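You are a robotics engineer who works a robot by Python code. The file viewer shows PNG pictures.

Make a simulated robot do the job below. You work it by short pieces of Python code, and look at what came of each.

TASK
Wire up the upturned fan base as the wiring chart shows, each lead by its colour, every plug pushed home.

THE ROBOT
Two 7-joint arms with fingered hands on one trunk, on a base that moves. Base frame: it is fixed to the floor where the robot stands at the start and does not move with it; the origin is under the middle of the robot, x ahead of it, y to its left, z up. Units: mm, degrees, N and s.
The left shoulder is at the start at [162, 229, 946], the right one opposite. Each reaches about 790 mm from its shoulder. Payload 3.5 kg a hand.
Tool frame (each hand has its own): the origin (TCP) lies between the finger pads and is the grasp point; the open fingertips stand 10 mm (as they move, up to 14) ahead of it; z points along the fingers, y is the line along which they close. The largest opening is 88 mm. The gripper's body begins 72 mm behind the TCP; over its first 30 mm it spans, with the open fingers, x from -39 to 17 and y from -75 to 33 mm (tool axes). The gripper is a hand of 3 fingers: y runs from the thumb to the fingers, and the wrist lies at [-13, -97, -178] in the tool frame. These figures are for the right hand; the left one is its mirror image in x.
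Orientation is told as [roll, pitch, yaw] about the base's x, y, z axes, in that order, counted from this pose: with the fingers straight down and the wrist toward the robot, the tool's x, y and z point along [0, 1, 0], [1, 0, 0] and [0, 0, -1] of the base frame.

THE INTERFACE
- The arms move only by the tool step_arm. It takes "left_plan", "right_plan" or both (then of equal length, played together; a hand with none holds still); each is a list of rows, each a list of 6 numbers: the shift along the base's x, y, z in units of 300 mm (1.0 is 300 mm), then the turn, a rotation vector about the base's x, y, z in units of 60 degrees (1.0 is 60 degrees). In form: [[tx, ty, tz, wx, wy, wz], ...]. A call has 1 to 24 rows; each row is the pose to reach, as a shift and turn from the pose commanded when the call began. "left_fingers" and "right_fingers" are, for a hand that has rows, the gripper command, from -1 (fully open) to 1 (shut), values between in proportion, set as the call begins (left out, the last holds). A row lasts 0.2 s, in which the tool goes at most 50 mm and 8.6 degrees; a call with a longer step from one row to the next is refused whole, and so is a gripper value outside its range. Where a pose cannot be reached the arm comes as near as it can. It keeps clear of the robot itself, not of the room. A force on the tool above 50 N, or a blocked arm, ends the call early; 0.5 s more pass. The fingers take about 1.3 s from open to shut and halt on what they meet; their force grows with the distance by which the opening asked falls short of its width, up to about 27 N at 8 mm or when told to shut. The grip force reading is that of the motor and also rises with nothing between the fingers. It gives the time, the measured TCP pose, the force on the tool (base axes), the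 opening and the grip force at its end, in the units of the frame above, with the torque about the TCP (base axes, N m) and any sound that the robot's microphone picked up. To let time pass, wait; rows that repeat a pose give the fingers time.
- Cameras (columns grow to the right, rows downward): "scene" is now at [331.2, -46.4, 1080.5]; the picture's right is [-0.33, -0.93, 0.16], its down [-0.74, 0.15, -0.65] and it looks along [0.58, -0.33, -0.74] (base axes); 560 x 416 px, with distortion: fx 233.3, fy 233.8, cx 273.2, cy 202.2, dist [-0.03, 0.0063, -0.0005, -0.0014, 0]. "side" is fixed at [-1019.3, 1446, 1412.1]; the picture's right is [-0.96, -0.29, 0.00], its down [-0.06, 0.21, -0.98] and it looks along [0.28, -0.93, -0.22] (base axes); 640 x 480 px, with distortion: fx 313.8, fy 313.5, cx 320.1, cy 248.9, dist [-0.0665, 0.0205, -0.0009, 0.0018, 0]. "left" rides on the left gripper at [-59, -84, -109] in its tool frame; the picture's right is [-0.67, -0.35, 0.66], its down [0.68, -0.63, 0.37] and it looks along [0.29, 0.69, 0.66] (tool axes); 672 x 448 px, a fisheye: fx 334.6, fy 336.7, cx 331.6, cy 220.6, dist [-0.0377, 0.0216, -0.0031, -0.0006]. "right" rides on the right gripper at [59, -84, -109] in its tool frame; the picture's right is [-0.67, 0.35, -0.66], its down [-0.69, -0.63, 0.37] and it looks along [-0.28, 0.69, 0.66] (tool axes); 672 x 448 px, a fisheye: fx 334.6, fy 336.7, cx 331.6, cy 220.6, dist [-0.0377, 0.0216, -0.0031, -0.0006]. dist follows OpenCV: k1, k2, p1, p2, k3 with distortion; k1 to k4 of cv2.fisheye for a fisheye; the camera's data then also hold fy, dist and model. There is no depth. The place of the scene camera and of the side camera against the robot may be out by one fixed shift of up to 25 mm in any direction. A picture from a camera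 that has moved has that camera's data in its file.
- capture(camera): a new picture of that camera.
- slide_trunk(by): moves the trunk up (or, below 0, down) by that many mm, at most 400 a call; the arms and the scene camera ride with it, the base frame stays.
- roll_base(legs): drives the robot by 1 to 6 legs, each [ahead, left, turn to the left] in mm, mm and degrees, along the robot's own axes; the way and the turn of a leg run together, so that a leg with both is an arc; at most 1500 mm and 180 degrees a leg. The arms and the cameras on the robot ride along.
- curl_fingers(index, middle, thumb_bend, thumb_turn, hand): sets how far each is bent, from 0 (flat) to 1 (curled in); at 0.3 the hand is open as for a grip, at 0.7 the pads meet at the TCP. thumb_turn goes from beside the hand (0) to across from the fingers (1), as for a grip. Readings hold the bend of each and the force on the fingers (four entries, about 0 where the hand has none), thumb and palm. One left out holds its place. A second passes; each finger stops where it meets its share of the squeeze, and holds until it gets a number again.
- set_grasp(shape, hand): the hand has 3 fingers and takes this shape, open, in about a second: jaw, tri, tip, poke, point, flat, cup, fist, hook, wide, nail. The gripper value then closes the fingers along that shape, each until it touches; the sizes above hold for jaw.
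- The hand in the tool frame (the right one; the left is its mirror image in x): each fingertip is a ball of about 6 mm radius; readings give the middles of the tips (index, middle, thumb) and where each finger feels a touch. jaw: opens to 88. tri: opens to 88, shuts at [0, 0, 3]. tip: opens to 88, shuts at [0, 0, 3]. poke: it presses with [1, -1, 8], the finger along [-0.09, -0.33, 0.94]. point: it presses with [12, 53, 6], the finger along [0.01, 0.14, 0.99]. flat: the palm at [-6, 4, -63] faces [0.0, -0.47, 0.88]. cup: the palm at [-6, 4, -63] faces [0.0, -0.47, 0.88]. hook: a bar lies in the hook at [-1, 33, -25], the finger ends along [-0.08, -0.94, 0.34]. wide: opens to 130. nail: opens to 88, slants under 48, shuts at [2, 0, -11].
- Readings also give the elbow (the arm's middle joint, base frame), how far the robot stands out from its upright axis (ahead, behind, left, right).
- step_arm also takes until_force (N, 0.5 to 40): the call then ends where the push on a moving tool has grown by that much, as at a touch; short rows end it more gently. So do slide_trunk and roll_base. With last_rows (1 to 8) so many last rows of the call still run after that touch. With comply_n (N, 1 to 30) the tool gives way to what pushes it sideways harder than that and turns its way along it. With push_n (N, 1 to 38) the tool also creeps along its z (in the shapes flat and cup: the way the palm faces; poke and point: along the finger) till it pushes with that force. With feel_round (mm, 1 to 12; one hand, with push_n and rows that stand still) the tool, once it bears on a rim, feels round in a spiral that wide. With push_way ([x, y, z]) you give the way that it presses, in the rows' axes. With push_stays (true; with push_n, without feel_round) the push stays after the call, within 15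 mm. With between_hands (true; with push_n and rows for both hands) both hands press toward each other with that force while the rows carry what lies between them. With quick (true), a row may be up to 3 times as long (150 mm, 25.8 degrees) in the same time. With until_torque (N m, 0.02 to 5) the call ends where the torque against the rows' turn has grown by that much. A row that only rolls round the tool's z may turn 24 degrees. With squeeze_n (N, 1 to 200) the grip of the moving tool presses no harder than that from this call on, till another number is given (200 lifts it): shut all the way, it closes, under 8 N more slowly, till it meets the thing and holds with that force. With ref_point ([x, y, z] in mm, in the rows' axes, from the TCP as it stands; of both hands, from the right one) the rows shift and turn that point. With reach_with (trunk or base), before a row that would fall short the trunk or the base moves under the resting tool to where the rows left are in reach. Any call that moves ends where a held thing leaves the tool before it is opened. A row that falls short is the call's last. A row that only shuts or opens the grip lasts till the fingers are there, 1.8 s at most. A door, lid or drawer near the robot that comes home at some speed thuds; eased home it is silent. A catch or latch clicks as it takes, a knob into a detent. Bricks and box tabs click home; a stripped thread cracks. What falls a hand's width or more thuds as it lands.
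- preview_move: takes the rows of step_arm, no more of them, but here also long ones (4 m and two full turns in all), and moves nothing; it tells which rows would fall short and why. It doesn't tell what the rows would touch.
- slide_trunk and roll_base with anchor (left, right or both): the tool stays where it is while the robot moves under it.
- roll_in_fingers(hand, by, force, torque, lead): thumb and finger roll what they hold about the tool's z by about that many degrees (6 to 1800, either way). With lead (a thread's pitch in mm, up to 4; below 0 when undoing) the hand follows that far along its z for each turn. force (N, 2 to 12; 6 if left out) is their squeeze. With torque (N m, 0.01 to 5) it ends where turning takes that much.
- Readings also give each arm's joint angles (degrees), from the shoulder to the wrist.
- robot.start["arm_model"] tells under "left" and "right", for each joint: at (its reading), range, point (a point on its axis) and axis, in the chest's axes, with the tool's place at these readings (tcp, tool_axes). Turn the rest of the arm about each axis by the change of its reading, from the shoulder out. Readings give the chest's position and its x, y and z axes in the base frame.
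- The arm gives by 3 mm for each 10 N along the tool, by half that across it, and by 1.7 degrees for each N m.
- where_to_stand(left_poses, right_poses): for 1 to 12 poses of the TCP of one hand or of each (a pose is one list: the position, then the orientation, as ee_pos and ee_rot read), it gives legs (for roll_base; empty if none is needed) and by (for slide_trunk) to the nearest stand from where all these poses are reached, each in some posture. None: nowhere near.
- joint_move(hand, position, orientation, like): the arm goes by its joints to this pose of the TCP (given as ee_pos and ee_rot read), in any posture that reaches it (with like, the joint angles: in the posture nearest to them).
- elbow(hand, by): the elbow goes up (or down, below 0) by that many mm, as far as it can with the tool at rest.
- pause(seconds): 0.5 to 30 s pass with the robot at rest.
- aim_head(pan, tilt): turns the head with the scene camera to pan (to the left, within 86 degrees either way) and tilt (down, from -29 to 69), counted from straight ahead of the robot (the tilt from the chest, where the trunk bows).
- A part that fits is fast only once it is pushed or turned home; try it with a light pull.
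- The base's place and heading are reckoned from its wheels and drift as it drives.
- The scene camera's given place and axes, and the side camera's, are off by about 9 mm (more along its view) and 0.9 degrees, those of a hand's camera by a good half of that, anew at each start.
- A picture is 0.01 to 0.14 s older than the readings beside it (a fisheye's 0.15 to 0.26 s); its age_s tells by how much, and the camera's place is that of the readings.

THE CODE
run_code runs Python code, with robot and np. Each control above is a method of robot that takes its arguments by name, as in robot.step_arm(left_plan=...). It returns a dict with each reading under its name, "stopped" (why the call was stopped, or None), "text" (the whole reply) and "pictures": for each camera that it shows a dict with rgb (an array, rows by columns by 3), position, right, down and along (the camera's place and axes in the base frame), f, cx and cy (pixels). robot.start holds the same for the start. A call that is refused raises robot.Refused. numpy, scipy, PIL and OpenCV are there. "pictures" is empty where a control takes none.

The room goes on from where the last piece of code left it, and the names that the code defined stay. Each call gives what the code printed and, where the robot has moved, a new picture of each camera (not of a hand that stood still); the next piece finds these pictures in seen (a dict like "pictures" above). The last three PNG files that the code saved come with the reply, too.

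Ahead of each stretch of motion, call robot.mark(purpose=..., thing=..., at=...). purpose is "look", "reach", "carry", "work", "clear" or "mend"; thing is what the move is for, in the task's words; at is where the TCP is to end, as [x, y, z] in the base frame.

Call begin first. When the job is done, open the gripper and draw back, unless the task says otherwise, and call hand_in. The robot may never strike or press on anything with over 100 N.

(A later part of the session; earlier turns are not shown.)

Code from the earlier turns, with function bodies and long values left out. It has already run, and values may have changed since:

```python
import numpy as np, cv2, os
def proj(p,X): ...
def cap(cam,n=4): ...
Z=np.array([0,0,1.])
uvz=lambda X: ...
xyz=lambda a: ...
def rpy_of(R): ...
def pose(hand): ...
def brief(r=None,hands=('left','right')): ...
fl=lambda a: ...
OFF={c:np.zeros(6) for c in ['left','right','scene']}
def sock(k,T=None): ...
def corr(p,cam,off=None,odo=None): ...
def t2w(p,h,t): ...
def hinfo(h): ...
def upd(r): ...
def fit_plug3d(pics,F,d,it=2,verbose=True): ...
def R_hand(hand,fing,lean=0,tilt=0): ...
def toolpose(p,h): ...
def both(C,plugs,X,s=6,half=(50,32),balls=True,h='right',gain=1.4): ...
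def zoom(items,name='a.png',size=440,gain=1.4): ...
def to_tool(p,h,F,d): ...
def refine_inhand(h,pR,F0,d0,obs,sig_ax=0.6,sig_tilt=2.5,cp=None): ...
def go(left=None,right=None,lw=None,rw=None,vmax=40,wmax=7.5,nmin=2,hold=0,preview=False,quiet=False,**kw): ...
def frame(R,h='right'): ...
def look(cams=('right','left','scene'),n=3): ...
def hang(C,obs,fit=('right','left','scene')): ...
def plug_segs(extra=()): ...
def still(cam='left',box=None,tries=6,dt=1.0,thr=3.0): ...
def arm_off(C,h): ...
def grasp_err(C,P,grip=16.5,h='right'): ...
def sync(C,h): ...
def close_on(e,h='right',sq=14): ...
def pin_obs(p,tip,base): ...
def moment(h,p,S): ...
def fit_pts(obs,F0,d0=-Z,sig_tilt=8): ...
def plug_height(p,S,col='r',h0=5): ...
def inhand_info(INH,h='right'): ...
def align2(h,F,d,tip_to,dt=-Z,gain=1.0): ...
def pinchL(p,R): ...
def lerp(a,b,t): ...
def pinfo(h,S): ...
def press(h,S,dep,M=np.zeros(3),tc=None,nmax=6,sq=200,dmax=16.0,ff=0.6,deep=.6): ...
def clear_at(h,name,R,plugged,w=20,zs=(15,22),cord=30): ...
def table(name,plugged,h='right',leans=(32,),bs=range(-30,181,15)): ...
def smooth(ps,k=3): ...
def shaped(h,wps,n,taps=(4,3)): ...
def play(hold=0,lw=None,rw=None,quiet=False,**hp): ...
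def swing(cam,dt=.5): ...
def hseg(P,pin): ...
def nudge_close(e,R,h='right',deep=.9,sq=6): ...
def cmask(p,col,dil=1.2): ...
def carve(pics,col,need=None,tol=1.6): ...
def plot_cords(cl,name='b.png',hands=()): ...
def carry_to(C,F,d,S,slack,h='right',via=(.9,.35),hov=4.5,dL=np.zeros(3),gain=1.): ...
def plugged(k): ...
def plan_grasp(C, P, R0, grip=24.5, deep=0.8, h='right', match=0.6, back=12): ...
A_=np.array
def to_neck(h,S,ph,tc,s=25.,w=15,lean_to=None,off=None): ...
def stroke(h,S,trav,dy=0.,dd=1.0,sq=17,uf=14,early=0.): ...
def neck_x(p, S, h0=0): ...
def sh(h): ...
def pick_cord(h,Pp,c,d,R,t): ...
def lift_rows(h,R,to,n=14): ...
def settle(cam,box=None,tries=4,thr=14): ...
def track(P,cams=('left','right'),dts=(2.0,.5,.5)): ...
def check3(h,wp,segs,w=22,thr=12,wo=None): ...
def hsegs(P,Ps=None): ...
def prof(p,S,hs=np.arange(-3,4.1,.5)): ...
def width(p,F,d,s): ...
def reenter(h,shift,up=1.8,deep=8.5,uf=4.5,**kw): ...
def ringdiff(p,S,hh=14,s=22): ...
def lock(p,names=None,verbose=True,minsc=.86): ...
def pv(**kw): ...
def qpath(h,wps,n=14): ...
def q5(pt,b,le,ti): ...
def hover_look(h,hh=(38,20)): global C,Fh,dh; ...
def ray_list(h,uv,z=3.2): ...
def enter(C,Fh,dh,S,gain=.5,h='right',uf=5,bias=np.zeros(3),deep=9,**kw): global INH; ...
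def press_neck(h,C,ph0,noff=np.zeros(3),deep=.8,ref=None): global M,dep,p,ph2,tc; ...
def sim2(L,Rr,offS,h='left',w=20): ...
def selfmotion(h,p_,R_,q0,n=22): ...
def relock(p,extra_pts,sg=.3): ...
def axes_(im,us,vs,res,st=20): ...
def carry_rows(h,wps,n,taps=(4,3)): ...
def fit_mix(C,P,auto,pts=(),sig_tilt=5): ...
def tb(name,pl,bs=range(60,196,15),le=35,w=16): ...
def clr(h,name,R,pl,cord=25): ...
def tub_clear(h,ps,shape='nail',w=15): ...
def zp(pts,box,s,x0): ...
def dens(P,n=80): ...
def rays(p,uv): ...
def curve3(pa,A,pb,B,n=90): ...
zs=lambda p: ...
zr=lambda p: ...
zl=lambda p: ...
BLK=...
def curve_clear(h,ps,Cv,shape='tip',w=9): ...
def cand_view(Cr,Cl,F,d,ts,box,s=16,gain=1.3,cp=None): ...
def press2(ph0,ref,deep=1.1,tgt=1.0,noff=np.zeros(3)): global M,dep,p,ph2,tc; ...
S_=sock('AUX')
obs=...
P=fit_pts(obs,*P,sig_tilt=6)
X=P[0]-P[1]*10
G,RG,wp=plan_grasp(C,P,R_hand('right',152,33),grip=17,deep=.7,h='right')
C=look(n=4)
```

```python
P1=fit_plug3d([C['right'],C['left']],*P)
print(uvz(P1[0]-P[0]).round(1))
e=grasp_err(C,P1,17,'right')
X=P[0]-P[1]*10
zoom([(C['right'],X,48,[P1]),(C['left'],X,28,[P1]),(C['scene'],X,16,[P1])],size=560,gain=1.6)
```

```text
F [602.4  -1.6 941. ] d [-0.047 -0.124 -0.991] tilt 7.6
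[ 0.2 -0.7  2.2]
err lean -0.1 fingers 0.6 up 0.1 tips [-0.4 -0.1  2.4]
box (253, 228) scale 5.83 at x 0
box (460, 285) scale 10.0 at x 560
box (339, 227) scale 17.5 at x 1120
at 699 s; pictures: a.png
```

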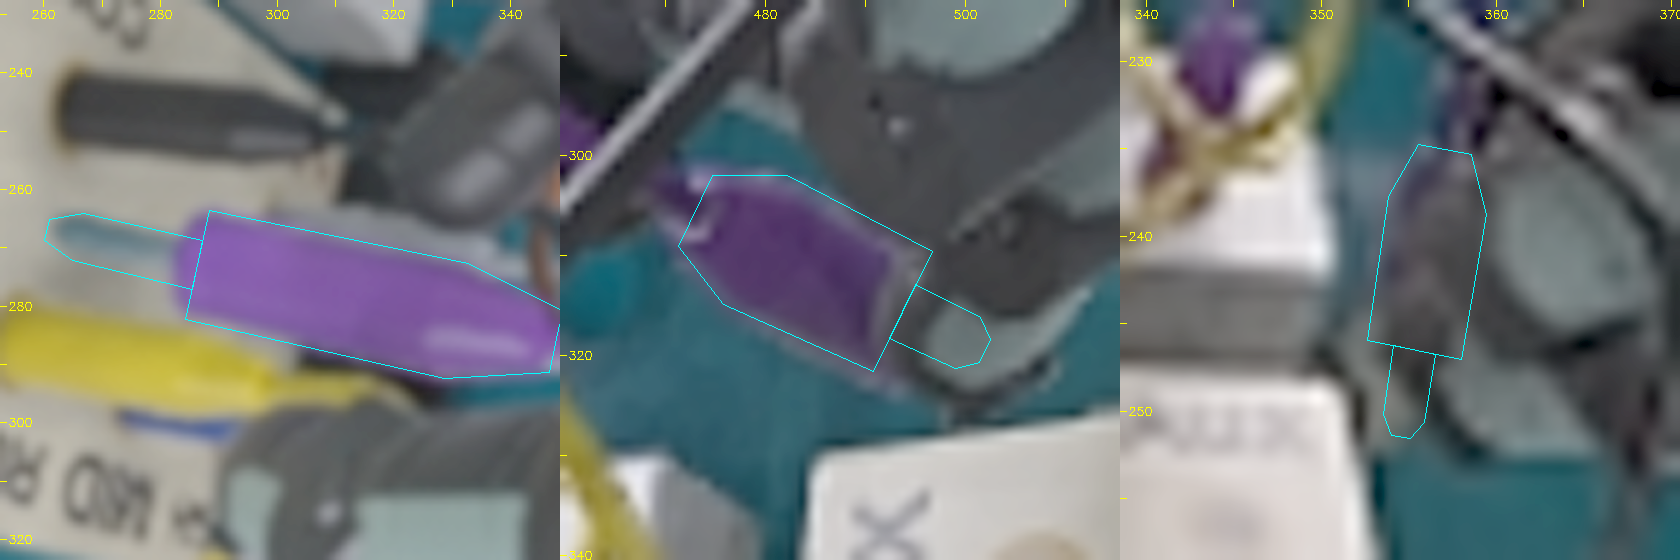

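```python
P=(P1[0]+xyz([0,.4,-.3]),(P1[1]+P[1])/np.linalg.norm(P1[1]+P[1])); e=grasp_err(C,P,17,'right'); G=P[0]-P[1]*17
nudge_close(e,RG,'right',deep=.85)
C=look(n=5); brief(hands=['right'])
X=G-Z*14
zoom([(C['right'],X,45,[P]),(C['left'],X,25,[P]),(C['scene'],X,16,[P])],size=560,gain=1.6)
```

```text
err lean -0.1 fingers 0.3 up -0.1 tips [-0.4 -0.1  2.4]
{'grip_width': 7.8, 'grip_force': 6.5, 'finger forces': [5.3, 0.0, 0.1, 0.0, 5.2, 0.0], 'fingertips': [[1.4, 8.7, 2.7], [-6.5, -3.3, -42.4], [0.2, -8.1, 1.9]], 'touch': [[-0.1, 4.8, 2.7], None, [1.0, -3.8, 3.5]]}
lock right 3 rms 0.03 [ 0.67 -1.15  0.32  0.02  0.02  0.06]
lock left 2 rms 0.11 [-0.    0.05 -1.87 -0.01  0.02  0.01]
lock scene 3 rms 0.25 [1.02 0.86 1.53 0.03 0.21 0.2 ]
right uvz [605.9  -2.3 958.8] rot [-33.0, -1.2, 129.0] F [0.7 0.2 0.6] w 7.8 gf 6.5 q [  59.   49.  -26.  101.  151. -113.  -66.] el [ 452. -299.  999.]
box (247, 231) scale 6.22 at x 0
box (465, 292) scale 11.2 at x 560
box (338, 229) scale 17.5 at x 1120
at 701 s; pictures: scene, right, side, a.png
```

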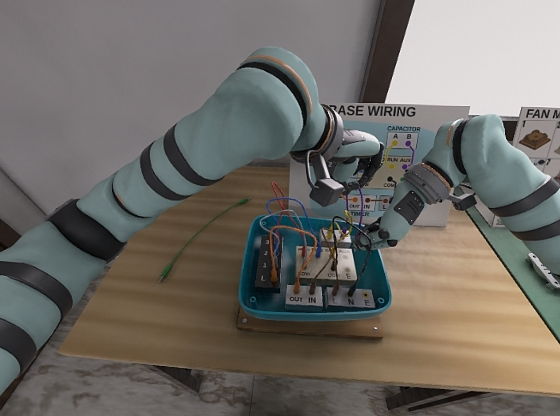

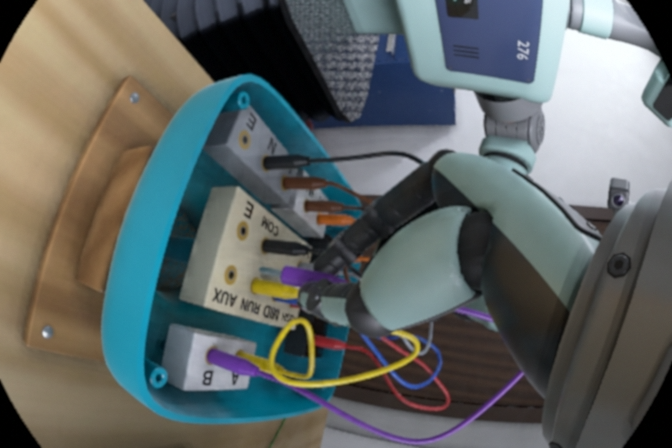

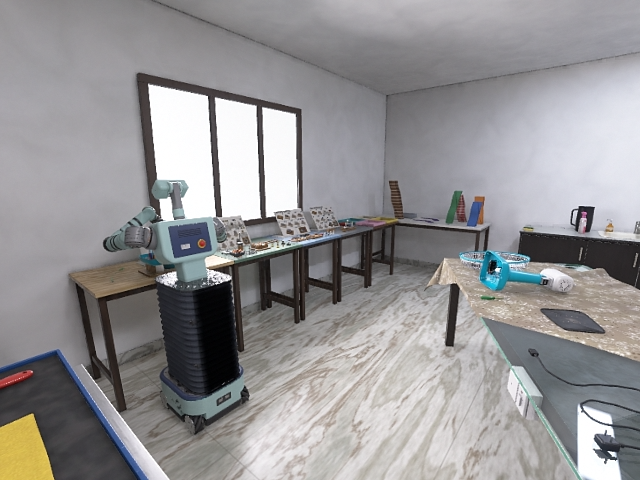

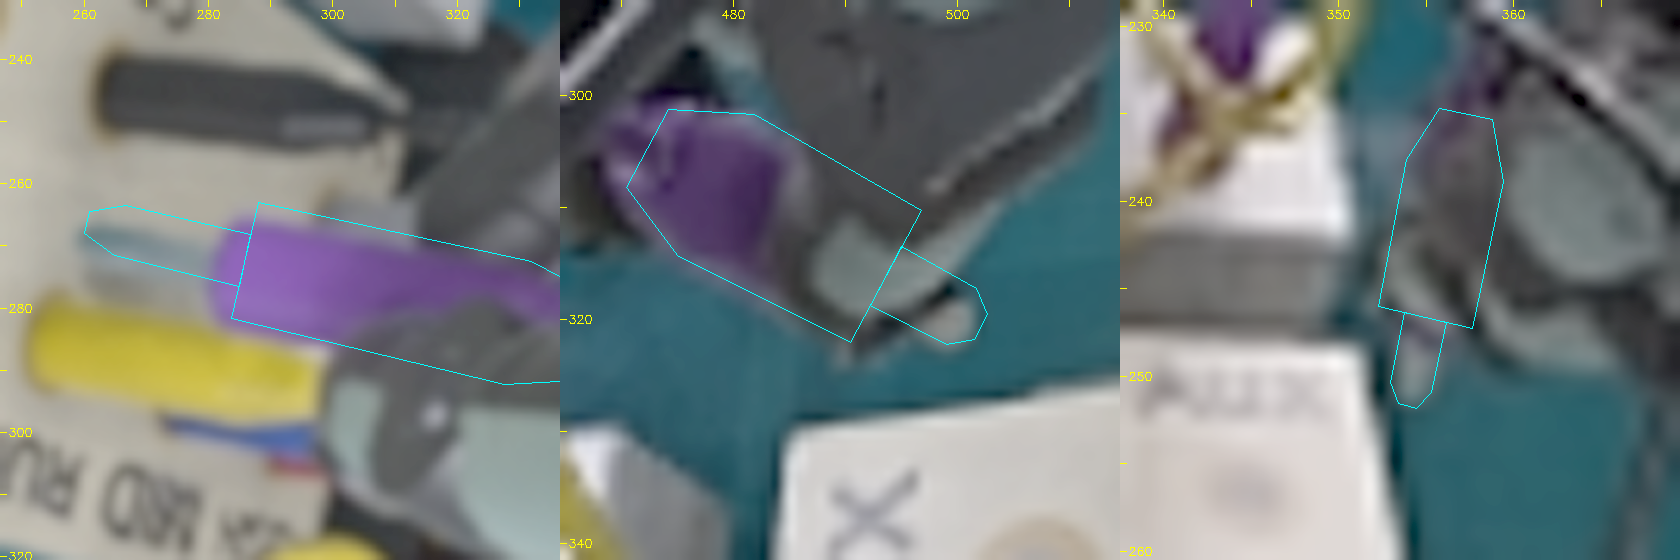

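```python
obs=[(C['right'],-13.6,np.array([259.8,269.3]),.7),(C['right'],-5,np.array([274,272.3]),.6,True),(C['right'],2,np.array([288,275]),.9),
     (C['left'],-13.6,np.array([500.0,320.6]),.7),(C['left'],30,np.array([470.7,304.6]),.8),(C['scene'],-13.6,np.array([354.2,251.3]),.8)]
F,d=refine_inhand('right',C['right'],P[0],P[1],obs,sig_ax=1.,sig_tilt=4)
INH=to_tool(C['right'],'right',F,d); print(INH)
wpR,wpL=carry_to(C,F,d,S_,24,h='right',gain=.75,dL=xyz([4,20,0]),hov=4.)
print(uvz(wpL[-1][0]).round(),rpy_of(wpR[-1][1]),tub_clear('right',(wpR[-1][0]-Z*18,wpR[-1][1]),'tip',9))
print(pv(right=wpR,left=wpL))
```

```text
chi2 4.6 tip [603.05  -2.77 926.6 ] sd [0.24 0.42 0.31] d [-0.043 -0.092 -0.995] tilt 5.9 grip at 17.5
(array([11.47245807, -1.35490837, 16.16307254]), array([ 0.62983429, -0.02635749,  0.7762822 ]))
move [  2.6   8.4 -20.9] strand now 96 seated 97
 hands (np.float64(42.9), 'wrist', 'ix0') [('RUN', 13.2, 'ix2'), ('COM', 13.9, 'ix1')]
 hands (np.float64(43.5), 'wrist', 'ix0') [('RUN', 11.1, 'ix2'), ('COM', 8.5, 'ix1')]
[ 634.   41. 1008.] [-37.38794917  -1.57169646 129.11220774] (np.float64(-0.2), 'th2')
every row is in reach
at 701 s; pictures: scene, side
```

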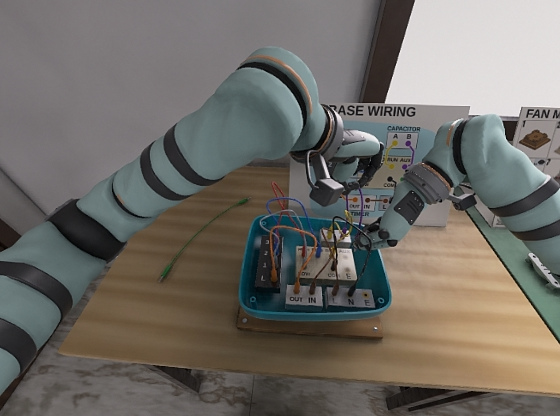

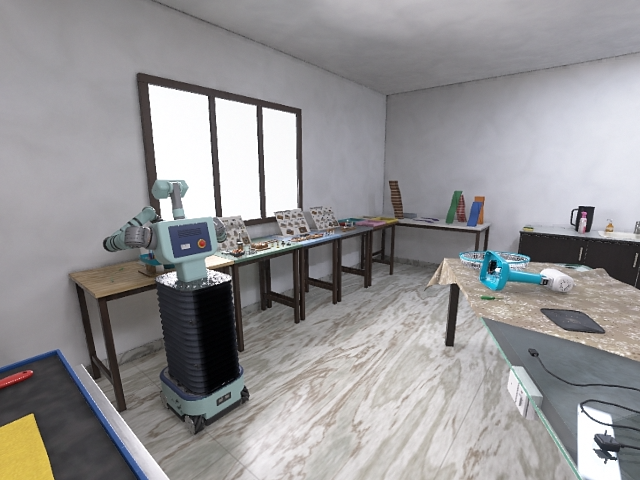

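```python
wpR,wpL=carry_to(C,F,d,S_,31,h='right',gain=.7,dL=xyz([2,10,0]),hov=4.)
t_=pv(right=wpR,left=wpL); print(t_); assert 'every row' in t_
robot.mark(purpose='carry',thing='second plug of the purple lead to socket AUX',at=fl(wpR[-1][0]))
r=go(right=wpR,left=wpL,vmax=16,hold=4)
hinfo('right')
hover_look('right')
```

```text
move [  2.7   8.6 -20.9] strand now 96 seated 87
 hands (np.float64(33.0), 'wrist', 'ix0') [('RUN', 13.0, 'ix2'), ('COM', 13.8, 'ix1')]
 hands (np.float64(32.1), 'wrist', 'ix0') [('RUN', 10.9, 'ix2'), ('COM', 8.3, 'ix1')]
every row is in reach
left uvz [ 632.4   34.4 1000.9] rot [-0.1, -16.0, -78.6] F [ 0.3 -0.5  0.1] w 0.1 gf 6.4 q [ 73.  28. -40. 111.  77. -88.  51.] el [ 506.  406. 1004.]
right uvz [606.2   7.9 937.9] rot [-37.2, -1.2, 129.2] F [ 0.1 -0.8 -0.3] w 4.8 gf 3.0 q [  54.   46.  -24.  101.  146. -111.  -71.] el [ 441. -294.  973.]
{'grip_width': 4.8, 'grip_force': 3.0, 'finger forces': [2.7, 0.1, 0.0, 0.0, 2.6, 0.0], 'fingertips': [[0.9, 9.2, 4.4], [-8.0, -2.7, -45.6], [0.4, -9.0, 2.5]], 'touch': [[0.2, 5.0, 3.9], None, [0.4, -4.5, 2.7]]}
lock right 3 rms 0.09 [ 2.02 -1.72 -0.19  0.04  0.06 -0.01]
lock left 0 rms 0.00 [-0.29 -0.72  0.14  0.03 -0.01 -0.01]
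lock scene 2 rms 0.06 [0.86 1.17 1.69 0.01 0.19 0.2 ]
tip [-0.6 -0.   4.2] hole px {'right': array([251.7, 268.5]), 'left': array([488.9, 298.1]), 'scene': array([344.9, 256.5])}
box (242, 235) scale 6.84 at x 0
box (463, 272) scale 13.0 at x 520
box (331, 239) scale 18.57 at x 1040
at 704 s; pictures: scene, right, left, side, a.png
```

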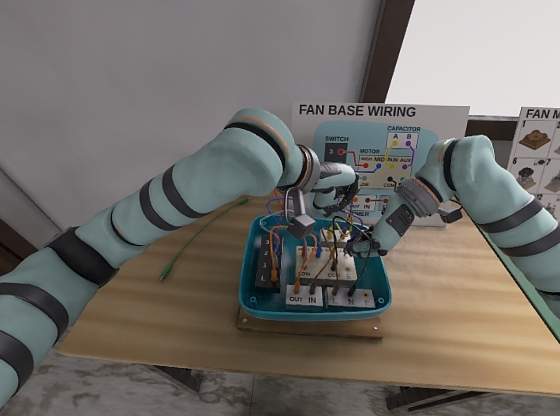

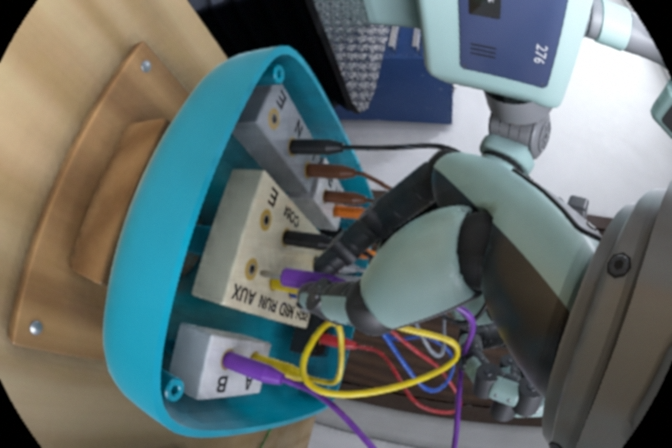

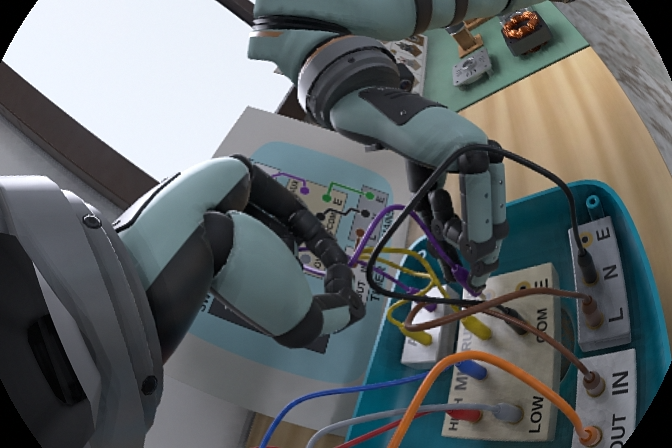

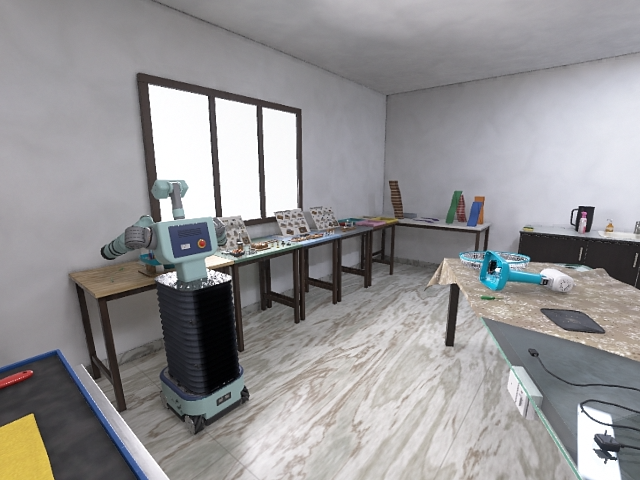

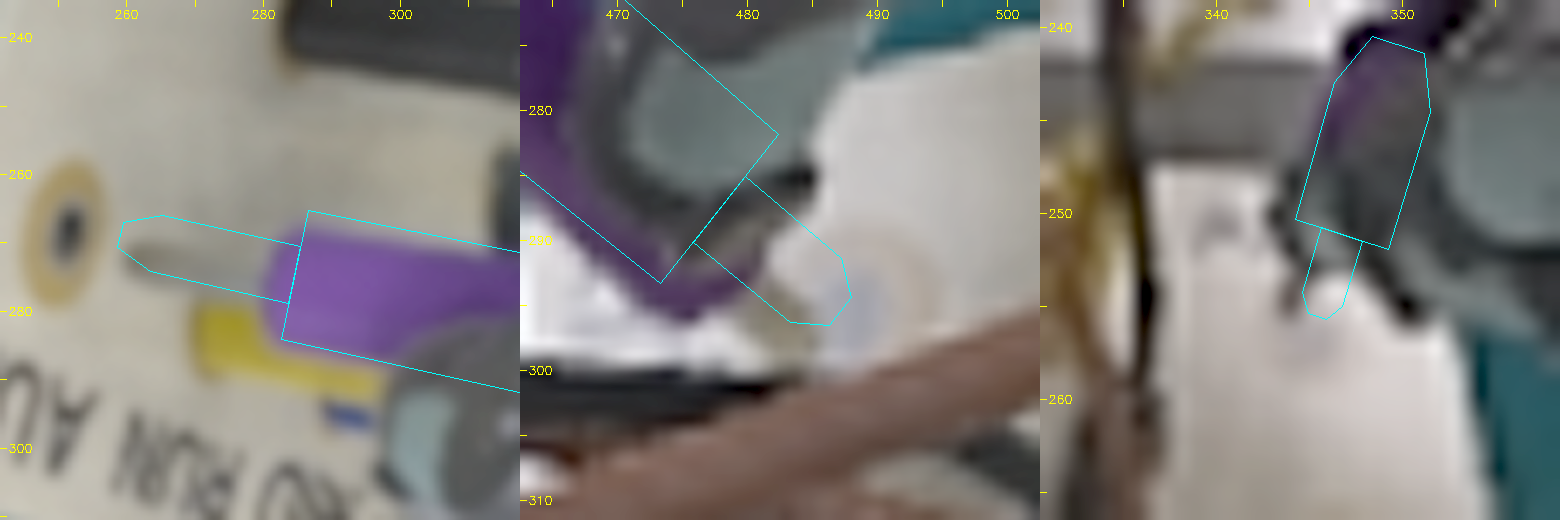

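```python
C=look(n=8); hinfo('right')
zoom([(C['right'],A_([275.,272]),32,[]),(C['left'],A_([482.,290]),20,[]),(C['left'],A_([522.,288]),14,[]),(C['left'],A_([588.,240]),14,[])],size=480,gain=1.2)
print([proj(C['left'],sock(k)).round(1) for k in ('AUX','ME','E')])
```

```text
lock right 3 rms 0.10 [ 2.02 -1.72 -0.18  0.04  0.06 -0.01]
lock left 0 rms 0.00 [-0.29 -0.72  0.14  0.03 -0.01 -0.01]
lock scene 2 rms 0.06 [0.86 1.17 1.69 0.01 0.19 0.2 ]
{'grip_width': 4.8, 'grip_force': 3.0, 'finger forces': [2.7, 0.1, 0.0, 0.0, 2.6, 0.0], 'fingertips': [[0.9, 9.2, 4.4], [-8.0, -2.7, -45.6], [0.4, -9.0, 2.5]], 'touch': [[0.2, 5.0, 3.9], None, [0.4, -4.5, 2.7]]}
box (243, 240) scale 7.5 at x 0
box (462, 270) scale 12.0 at x 480
box (508, 274) scale 17.14 at x 960
box (574, 226) scale 17.14 at x 1440
[array([488.9, 298.1]), array([524.5, 290.7]), array([587. , 240.7])]
at 704 s; pictures: a.png
```

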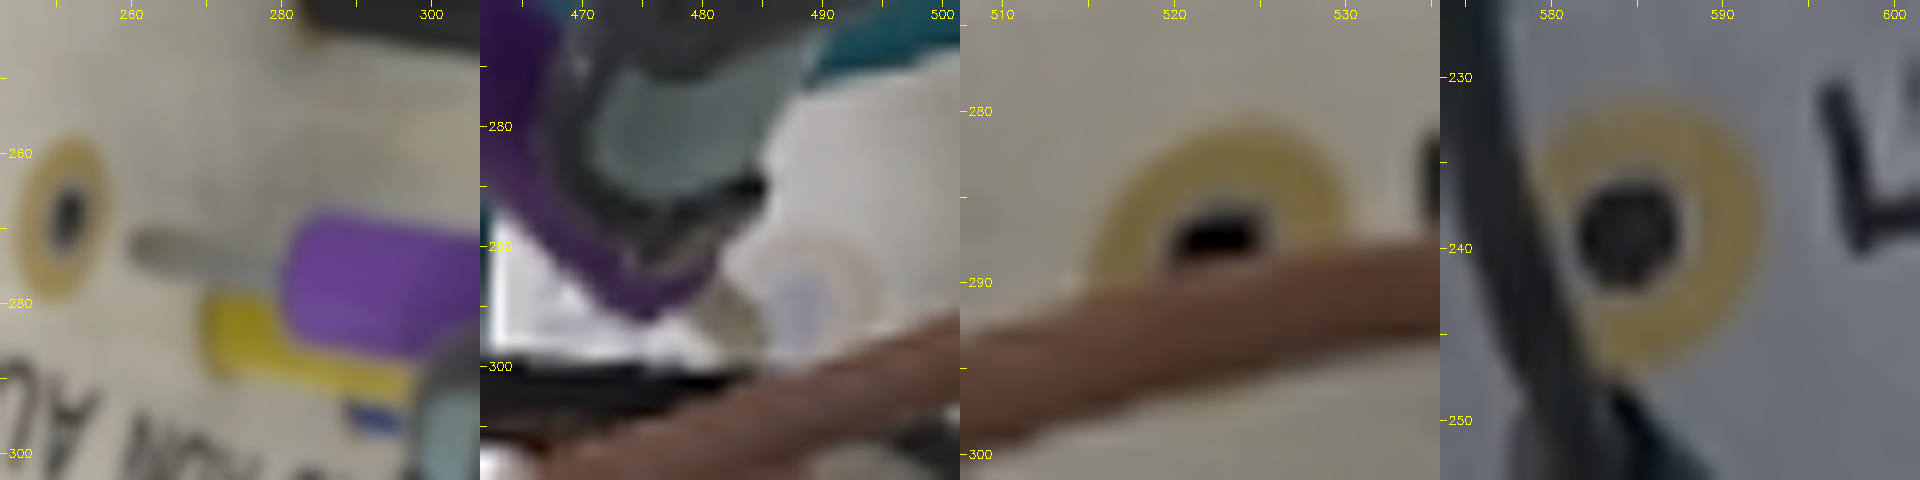

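```python
r=upd(robot.step_arm(right_plan=[[0]*6]*2,right_fingers=1,squeeze_n=7)); hinfo('right')
C=look(n=8)
C['left']['det']={}
C['left']=relock(C['left'],[(sock('AUX'),A_([487.6,296.2])),(sock('ME'),A_([522.3,288.8])),(sock('E'),A_([584.5,239.2]))])
Fh,dh=t2w(C['right'],'right',INH[0]),toolpose(C['right'],'right')[1]@INH[1]
zoom([(C['right'],A_([275.,272]),32,[]),(C['left'],A_([482.,290]),18,[]),(C['scene'],A_([345.,252]),10,[])],size=600,gain=1.2)
ray_list('right',np.array([259.8,272.3]),z=4)
```

```text
{'grip_width': 4.8, 'grip_force': 3.0, 'finger forces': [2.7, 0.1, 0.0, 0.0, 2.7, 0.1], 'fingertips': [[0.9, 9.2, 4.4], [-8.0, -2.7, -45.6], [0.4, -9.0, 2.5]], 'touch': [[0.5, 4.9, 4.1], None, [-0.2, -4.2, 3.7]]}
lock right 3 rms 0.11 [ 2.02 -1.71 -0.2   0.04  0.06 -0.  ]
lock left 0 rms 0.00 [-0.29 -0.72  0.14  0.03 -0.01 -0.01]
lock scene 2 rms 0.06 [0.9  1.16 1.57 0.01 0.2  0.2 ]
relock [-0.5   0.77 -2.58 -0.03  0.01  0.02] {'x': [0.1, -0.1]}
box (243, 240) scale 9.38 at x 0
box (464, 272) scale 16.67 at x 600
box (335, 242) scale 30.0 at x 1200
-3 [ 1.1 -0.7  5.5] [482.5 292.3] [345.8 254.4]
-2 [1.  0.1 5. ] [482.9 293.8] [345.3 254.6]
-1 [0.8 1.  4.5] [483.4 295.2] [344.8 254.8]
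0 [0.7 1.8 4. ] [483.8 296.7] [344.3 255. ]
1 [0.6 2.7 3.5] [484.2 298.1] [343.8 255.2]
2 [0.5 3.5 3. ] [484.6 299.6] [343.3 255.4]
at 704 s; pictures: scene, side, a.png
```

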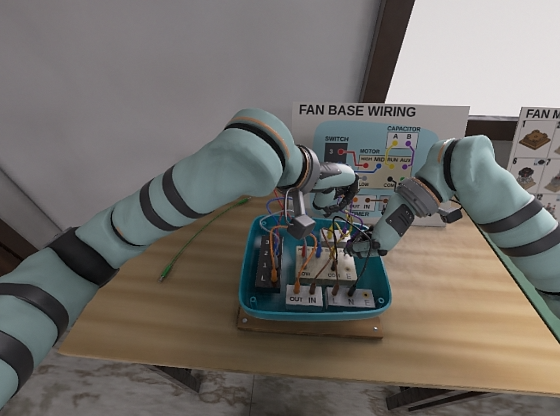

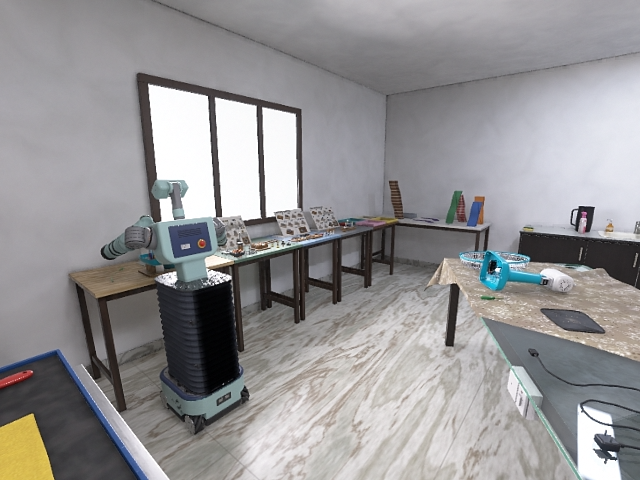

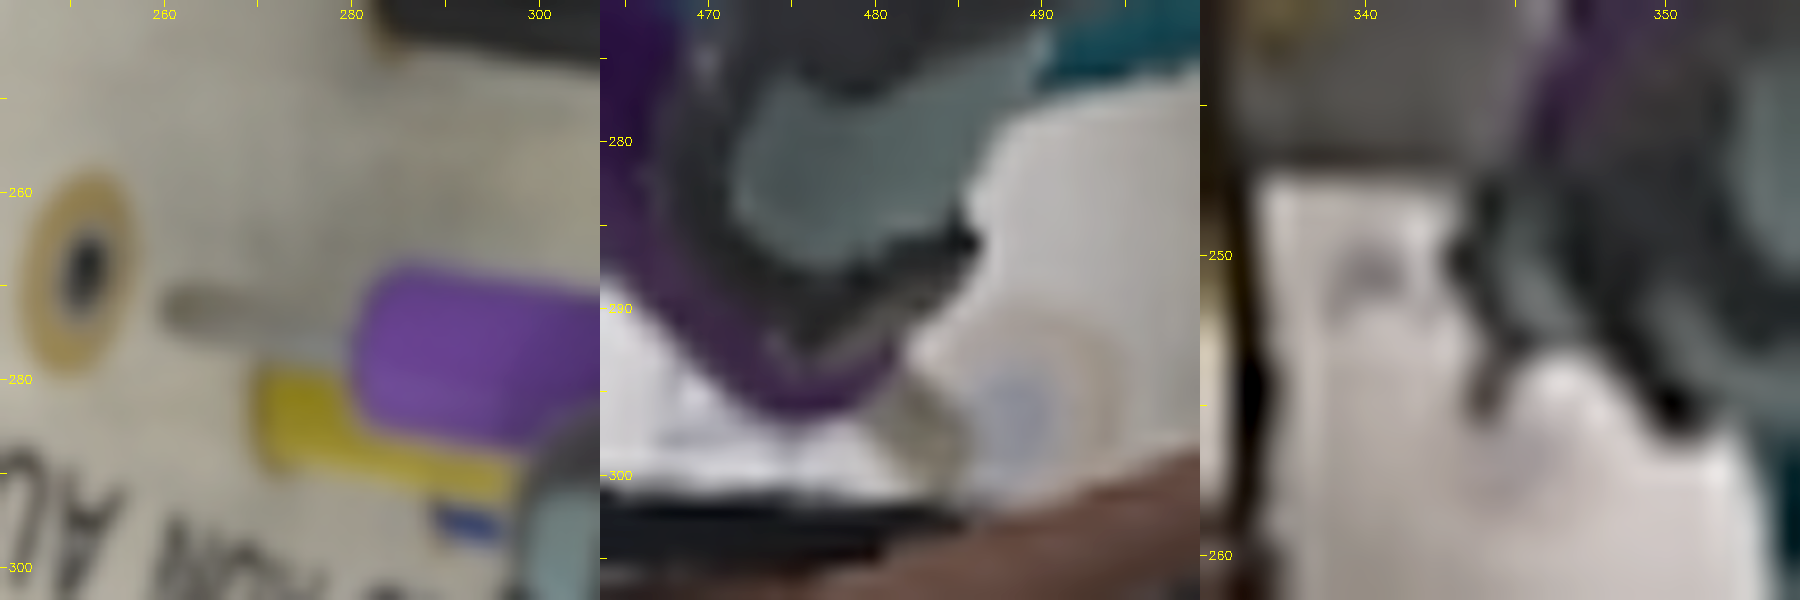

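```python
r=upd(robot.step_arm(right_plan=[[0]*6]*2,right_fingers=1,squeeze_n=10)); hinfo('right')
C=look(n=8)
C['left']['det']={}
C['left']=relock(C['left'],[(sock('AUX'),A_([487.6,296.2])),(sock('ME'),A_([522.3,288.8])),(sock('E'),A_([584.5,239.2]))])
Fh,dh=t2w(C['right'],'right',INH[0]),toolpose(C['right'],'right')[1]@INH[1]
zoom([(C['right'],A_([275.,272]),32,[]),(C['left'],A_([482.,290]),18,[]),(C['scene'],A_([345.,252]),10,[])],size=600,gain=1.2)
```

```text
{'grip_width': 4.8, 'grip_force': 4.4, 'finger forces': [4.3, 0.0, 0.1, 0.1, 4.1, 0.1], 'fingertips': [[1.7, 9.4, 2.7], [-7.3, -2.2, -46.9], [0.3, -8.9, 1.6]], 'touch': [[0.5, 5.0, 4.3], None, [0.0, -4.7, 3.7]]}
lock right 3 rms 0.10 [ 2.03 -1.71 -0.18  0.04  0.06  0.  ]
lock left 0 rms 0.00 [-0.29 -0.72  0.14  0.03 -0.01 -0.01]
lock scene 2 rms 0.06 [0.87 1.16 1.69 0.01 0.19 0.2 ]
relock [-0.55  0.69 -2.6  -0.03  0.01  0.02] {'x': [0.1, -0.1]}
box (243, 240) scale 9.38 at x 0
box (464, 272) scale 16.67 at x 600
box (335, 242) scale 30.0 at x 1200
at 705 s; pictures: scene, side, a.png
```

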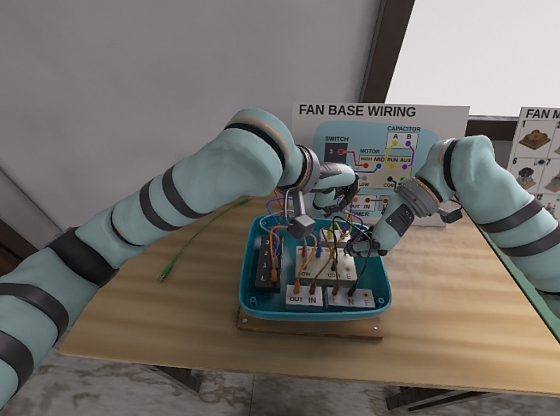

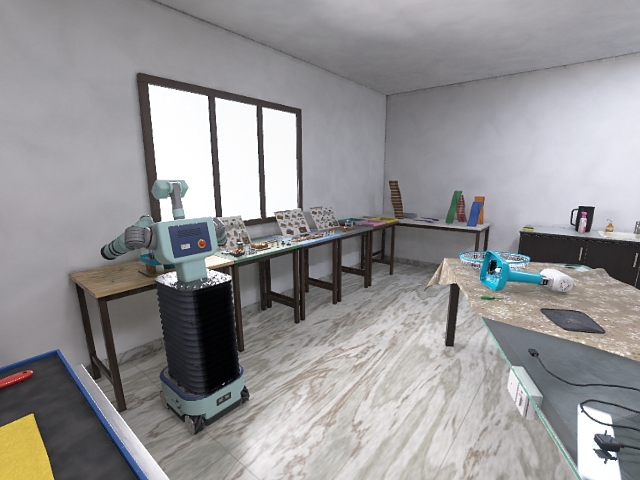

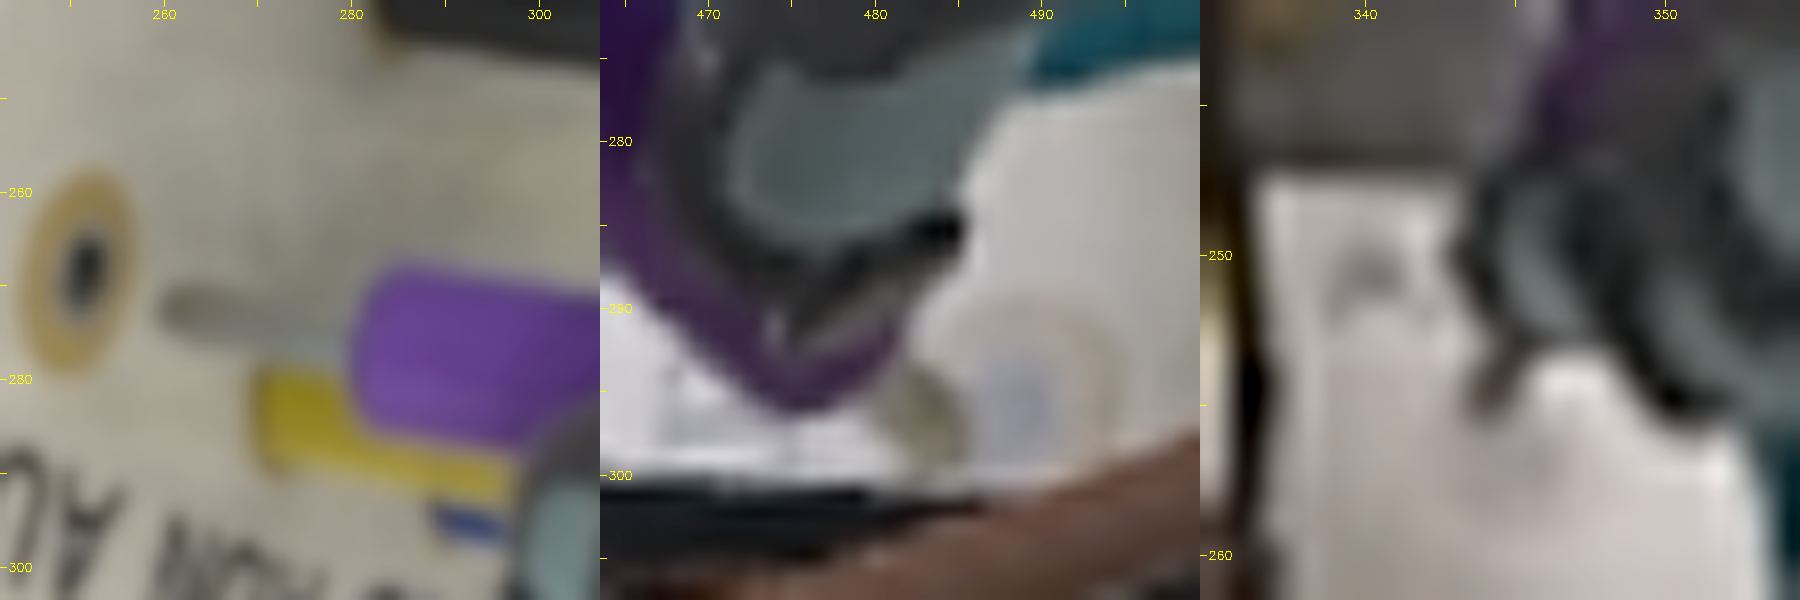

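```python
C['left']['det']={}
C['left']=relock(C['left'],[(sock('AUX'),A_([487.8,295.6])),(sock('ME'),A_([522.4,288.2])),(sock('E'),A_([584.6,238.6]))])
obs=[(C['right'],-13.6,np.array([259.8,272.3]),.7),(C['right'],-8,np.array([269,273.7]),.4,True),(C['right'],2,np.array([287.5,277.0]),.9),
     (C['left'],-13.6,np.array([484.0,298.1]),.5),(C['left'],0,np.array([475.5,289.8]),.8),(C['scene'],-13.6,np.array([343.9,255.1]),.6)]
F,d=refine_inhand('right',C['right'],Fh,dh,obs,sig_ax=1.,sig_tilt=4); print(uvz(F+14*d-S_).round(2))
zoom([(C['right'],F,36,[(F,d)]),(C['left'],F+Z*4,24,[(F,d)]),(C['scene'],F,12,[(F,d)])],size=560,gain=1.2)
```

```text
relock [-0.66  1.01 -2.68 -0.04  0.    0.02] {'x': [0.0, -0.1]}
chi2 8.5 tip [607.4   11.03 904.71] sd [0.2  0.3  0.25] d [ 0.044  0.039 -0.998] tilt 3.4 grip at 18.8
[0.63 3.01 3.1 ]
box (247, 240) scale 7.78 at x 0
box (449, 262) scale 11.67 at x 560
box (333, 239) scale 23.33 at x 1120
at 705 s; pictures: a.png
```

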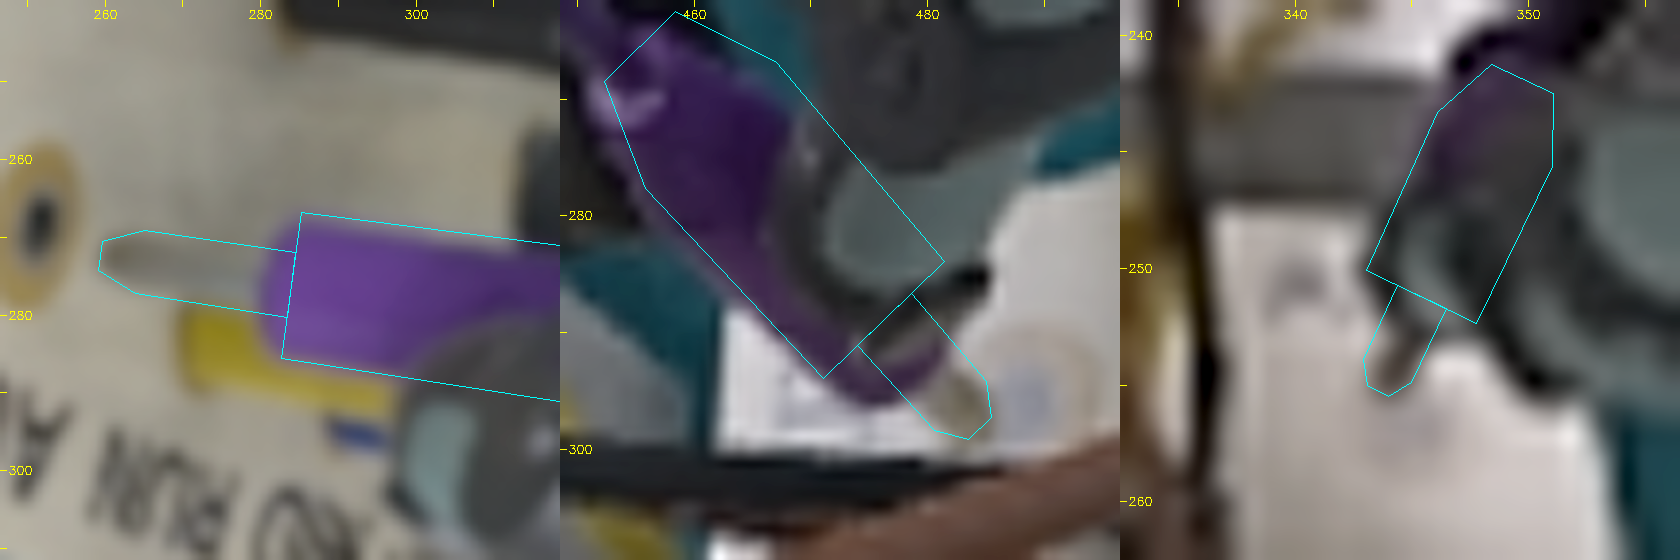

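```python
obs+=[(C['left'],30,np.array([454.6,267.8]),.8)]
F,d=refine_inhand('right',C['right'],Fh,dh,obs,sig_ax=1.,sig_tilt=4); print(uvz(F+14*d-S_).round(2))
robot.mark(purpose='work',thing='push the purple plug into socket AUX',at=fl(pose('right')[0]-Z*13))
p,dep,M,ph,tc=enter(C,F,d,S_,h='right',gain=.3,uf=4.5,deep=9.5)
zoom([(p,S_+Z*12,45,[(S_+Z*(ph or 5),-Z)]),(p,S_+Z*3,22,[])],size=600)
```

```text
chi2 10.9 tip [607.36  10.93 904.66] sd [0.18 0.29 0.25] d [ 0.036  0.013 -0.999] tilt 2.2 grip at 18.8
[0.59 2.92 3.04]
right uvz [607.7   3.9 926.5] rot [-37.0, -1.7, 129.2] F [-0.8  0.4  2.4] w 4.8 gf 10.3 q [  53.   44.  -23.  100.  146. -113.  -72.] el [ 439. -287.  966.]
{'grip_width': 4.8, 'grip_force': 10.3, 'finger forces': [9.4, 0.0, 0.1, 0.0, 9.0, 0.1], 'fingertips': [[0.4, 7.8, 2.9], [-6.4, -1.8, -48.9], [0.6, -8.0, 1.8]], 'touch': [[0.3, 5.0, 3.0], None, [-1.2, -3.9, 2.7]]}
   depth 8.5 ph 6.3 TC deep -1.4 y -0.9 | tips deep -2.0 y -1.0 z 24.3 dz 0.3 | F deep -0.0 y 0.9 | M deep -6 y 15
box (252, 232) scale 6.67 at x 0
box (258, 252) scale 13.64 at x 600
at 707 s; pictures: scene, right, side, a.png
```

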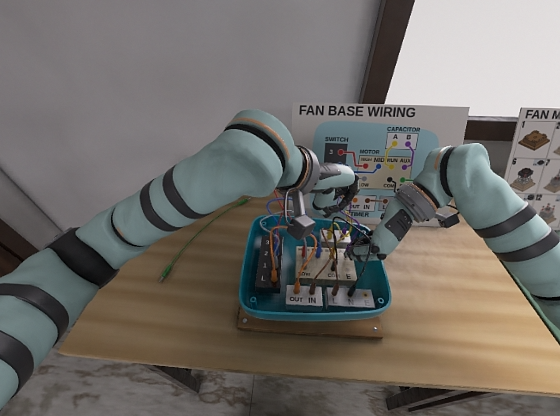

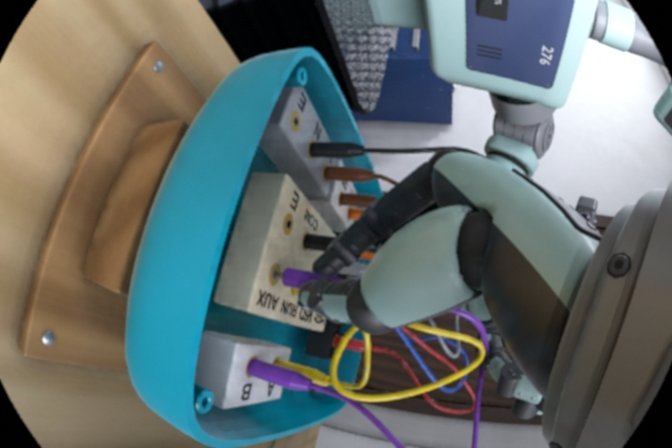

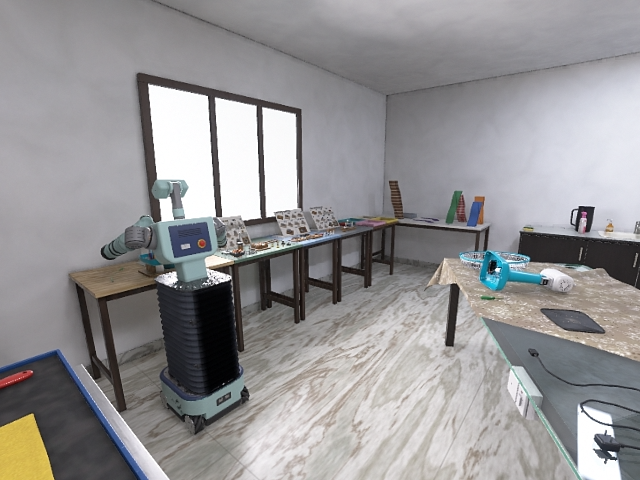

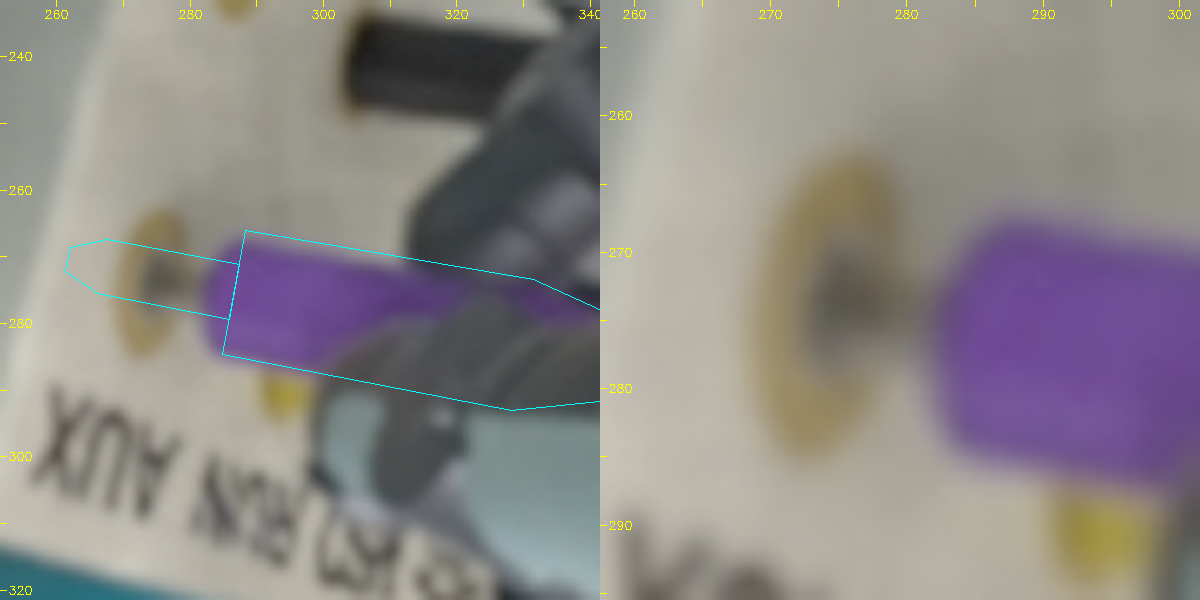

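```python
ph=5.8
C=to_neck('right',S_,ph,tc,w=14,off=frame(pose('right')[1])[0]*.2)
pl=corr(cap('left',6),'left',OFF['left']+A_([-0.66,1.01,-2.68,-0.04,0,0.02])); C['left']=pl
print(C['right']['det'],proj(C['right'],S_))
both(C,[(S_+Z*ph,-Z)],S_+Z*(ph+14),half=(48,34),gain=1.4)
```

```text
right uvz [606.5   8.1 933. ] rot [-37.0, -1.7, 129.2] F [ 0.2 -1.5  0.6] w 12.4 gf 0.0 q [  54.   45.  -24.  100.  146. -112.  -71.] el [ 441. -291.  972.]
lock right 3 rms 0.24 [ 2.08 -1.01 -0.8  -0.01  0.08  0.16]
lock left 0 rms 0.00 [-0.29 -0.72  0.14  0.03 -0.01 -0.01]
err lean 0.7 fingers -0.6 up 0.1 tips [-0.7 -1.6  2.8]
{'AUX': array([260.52080424, 269.87954526]), 'ME': array([274.08489375, 221.22455345]), 'E': array([281.33166235, 119.11458887])} [260.45876169 270.12434575]
at 709 s; pictures: scene, right, side, a.png
```

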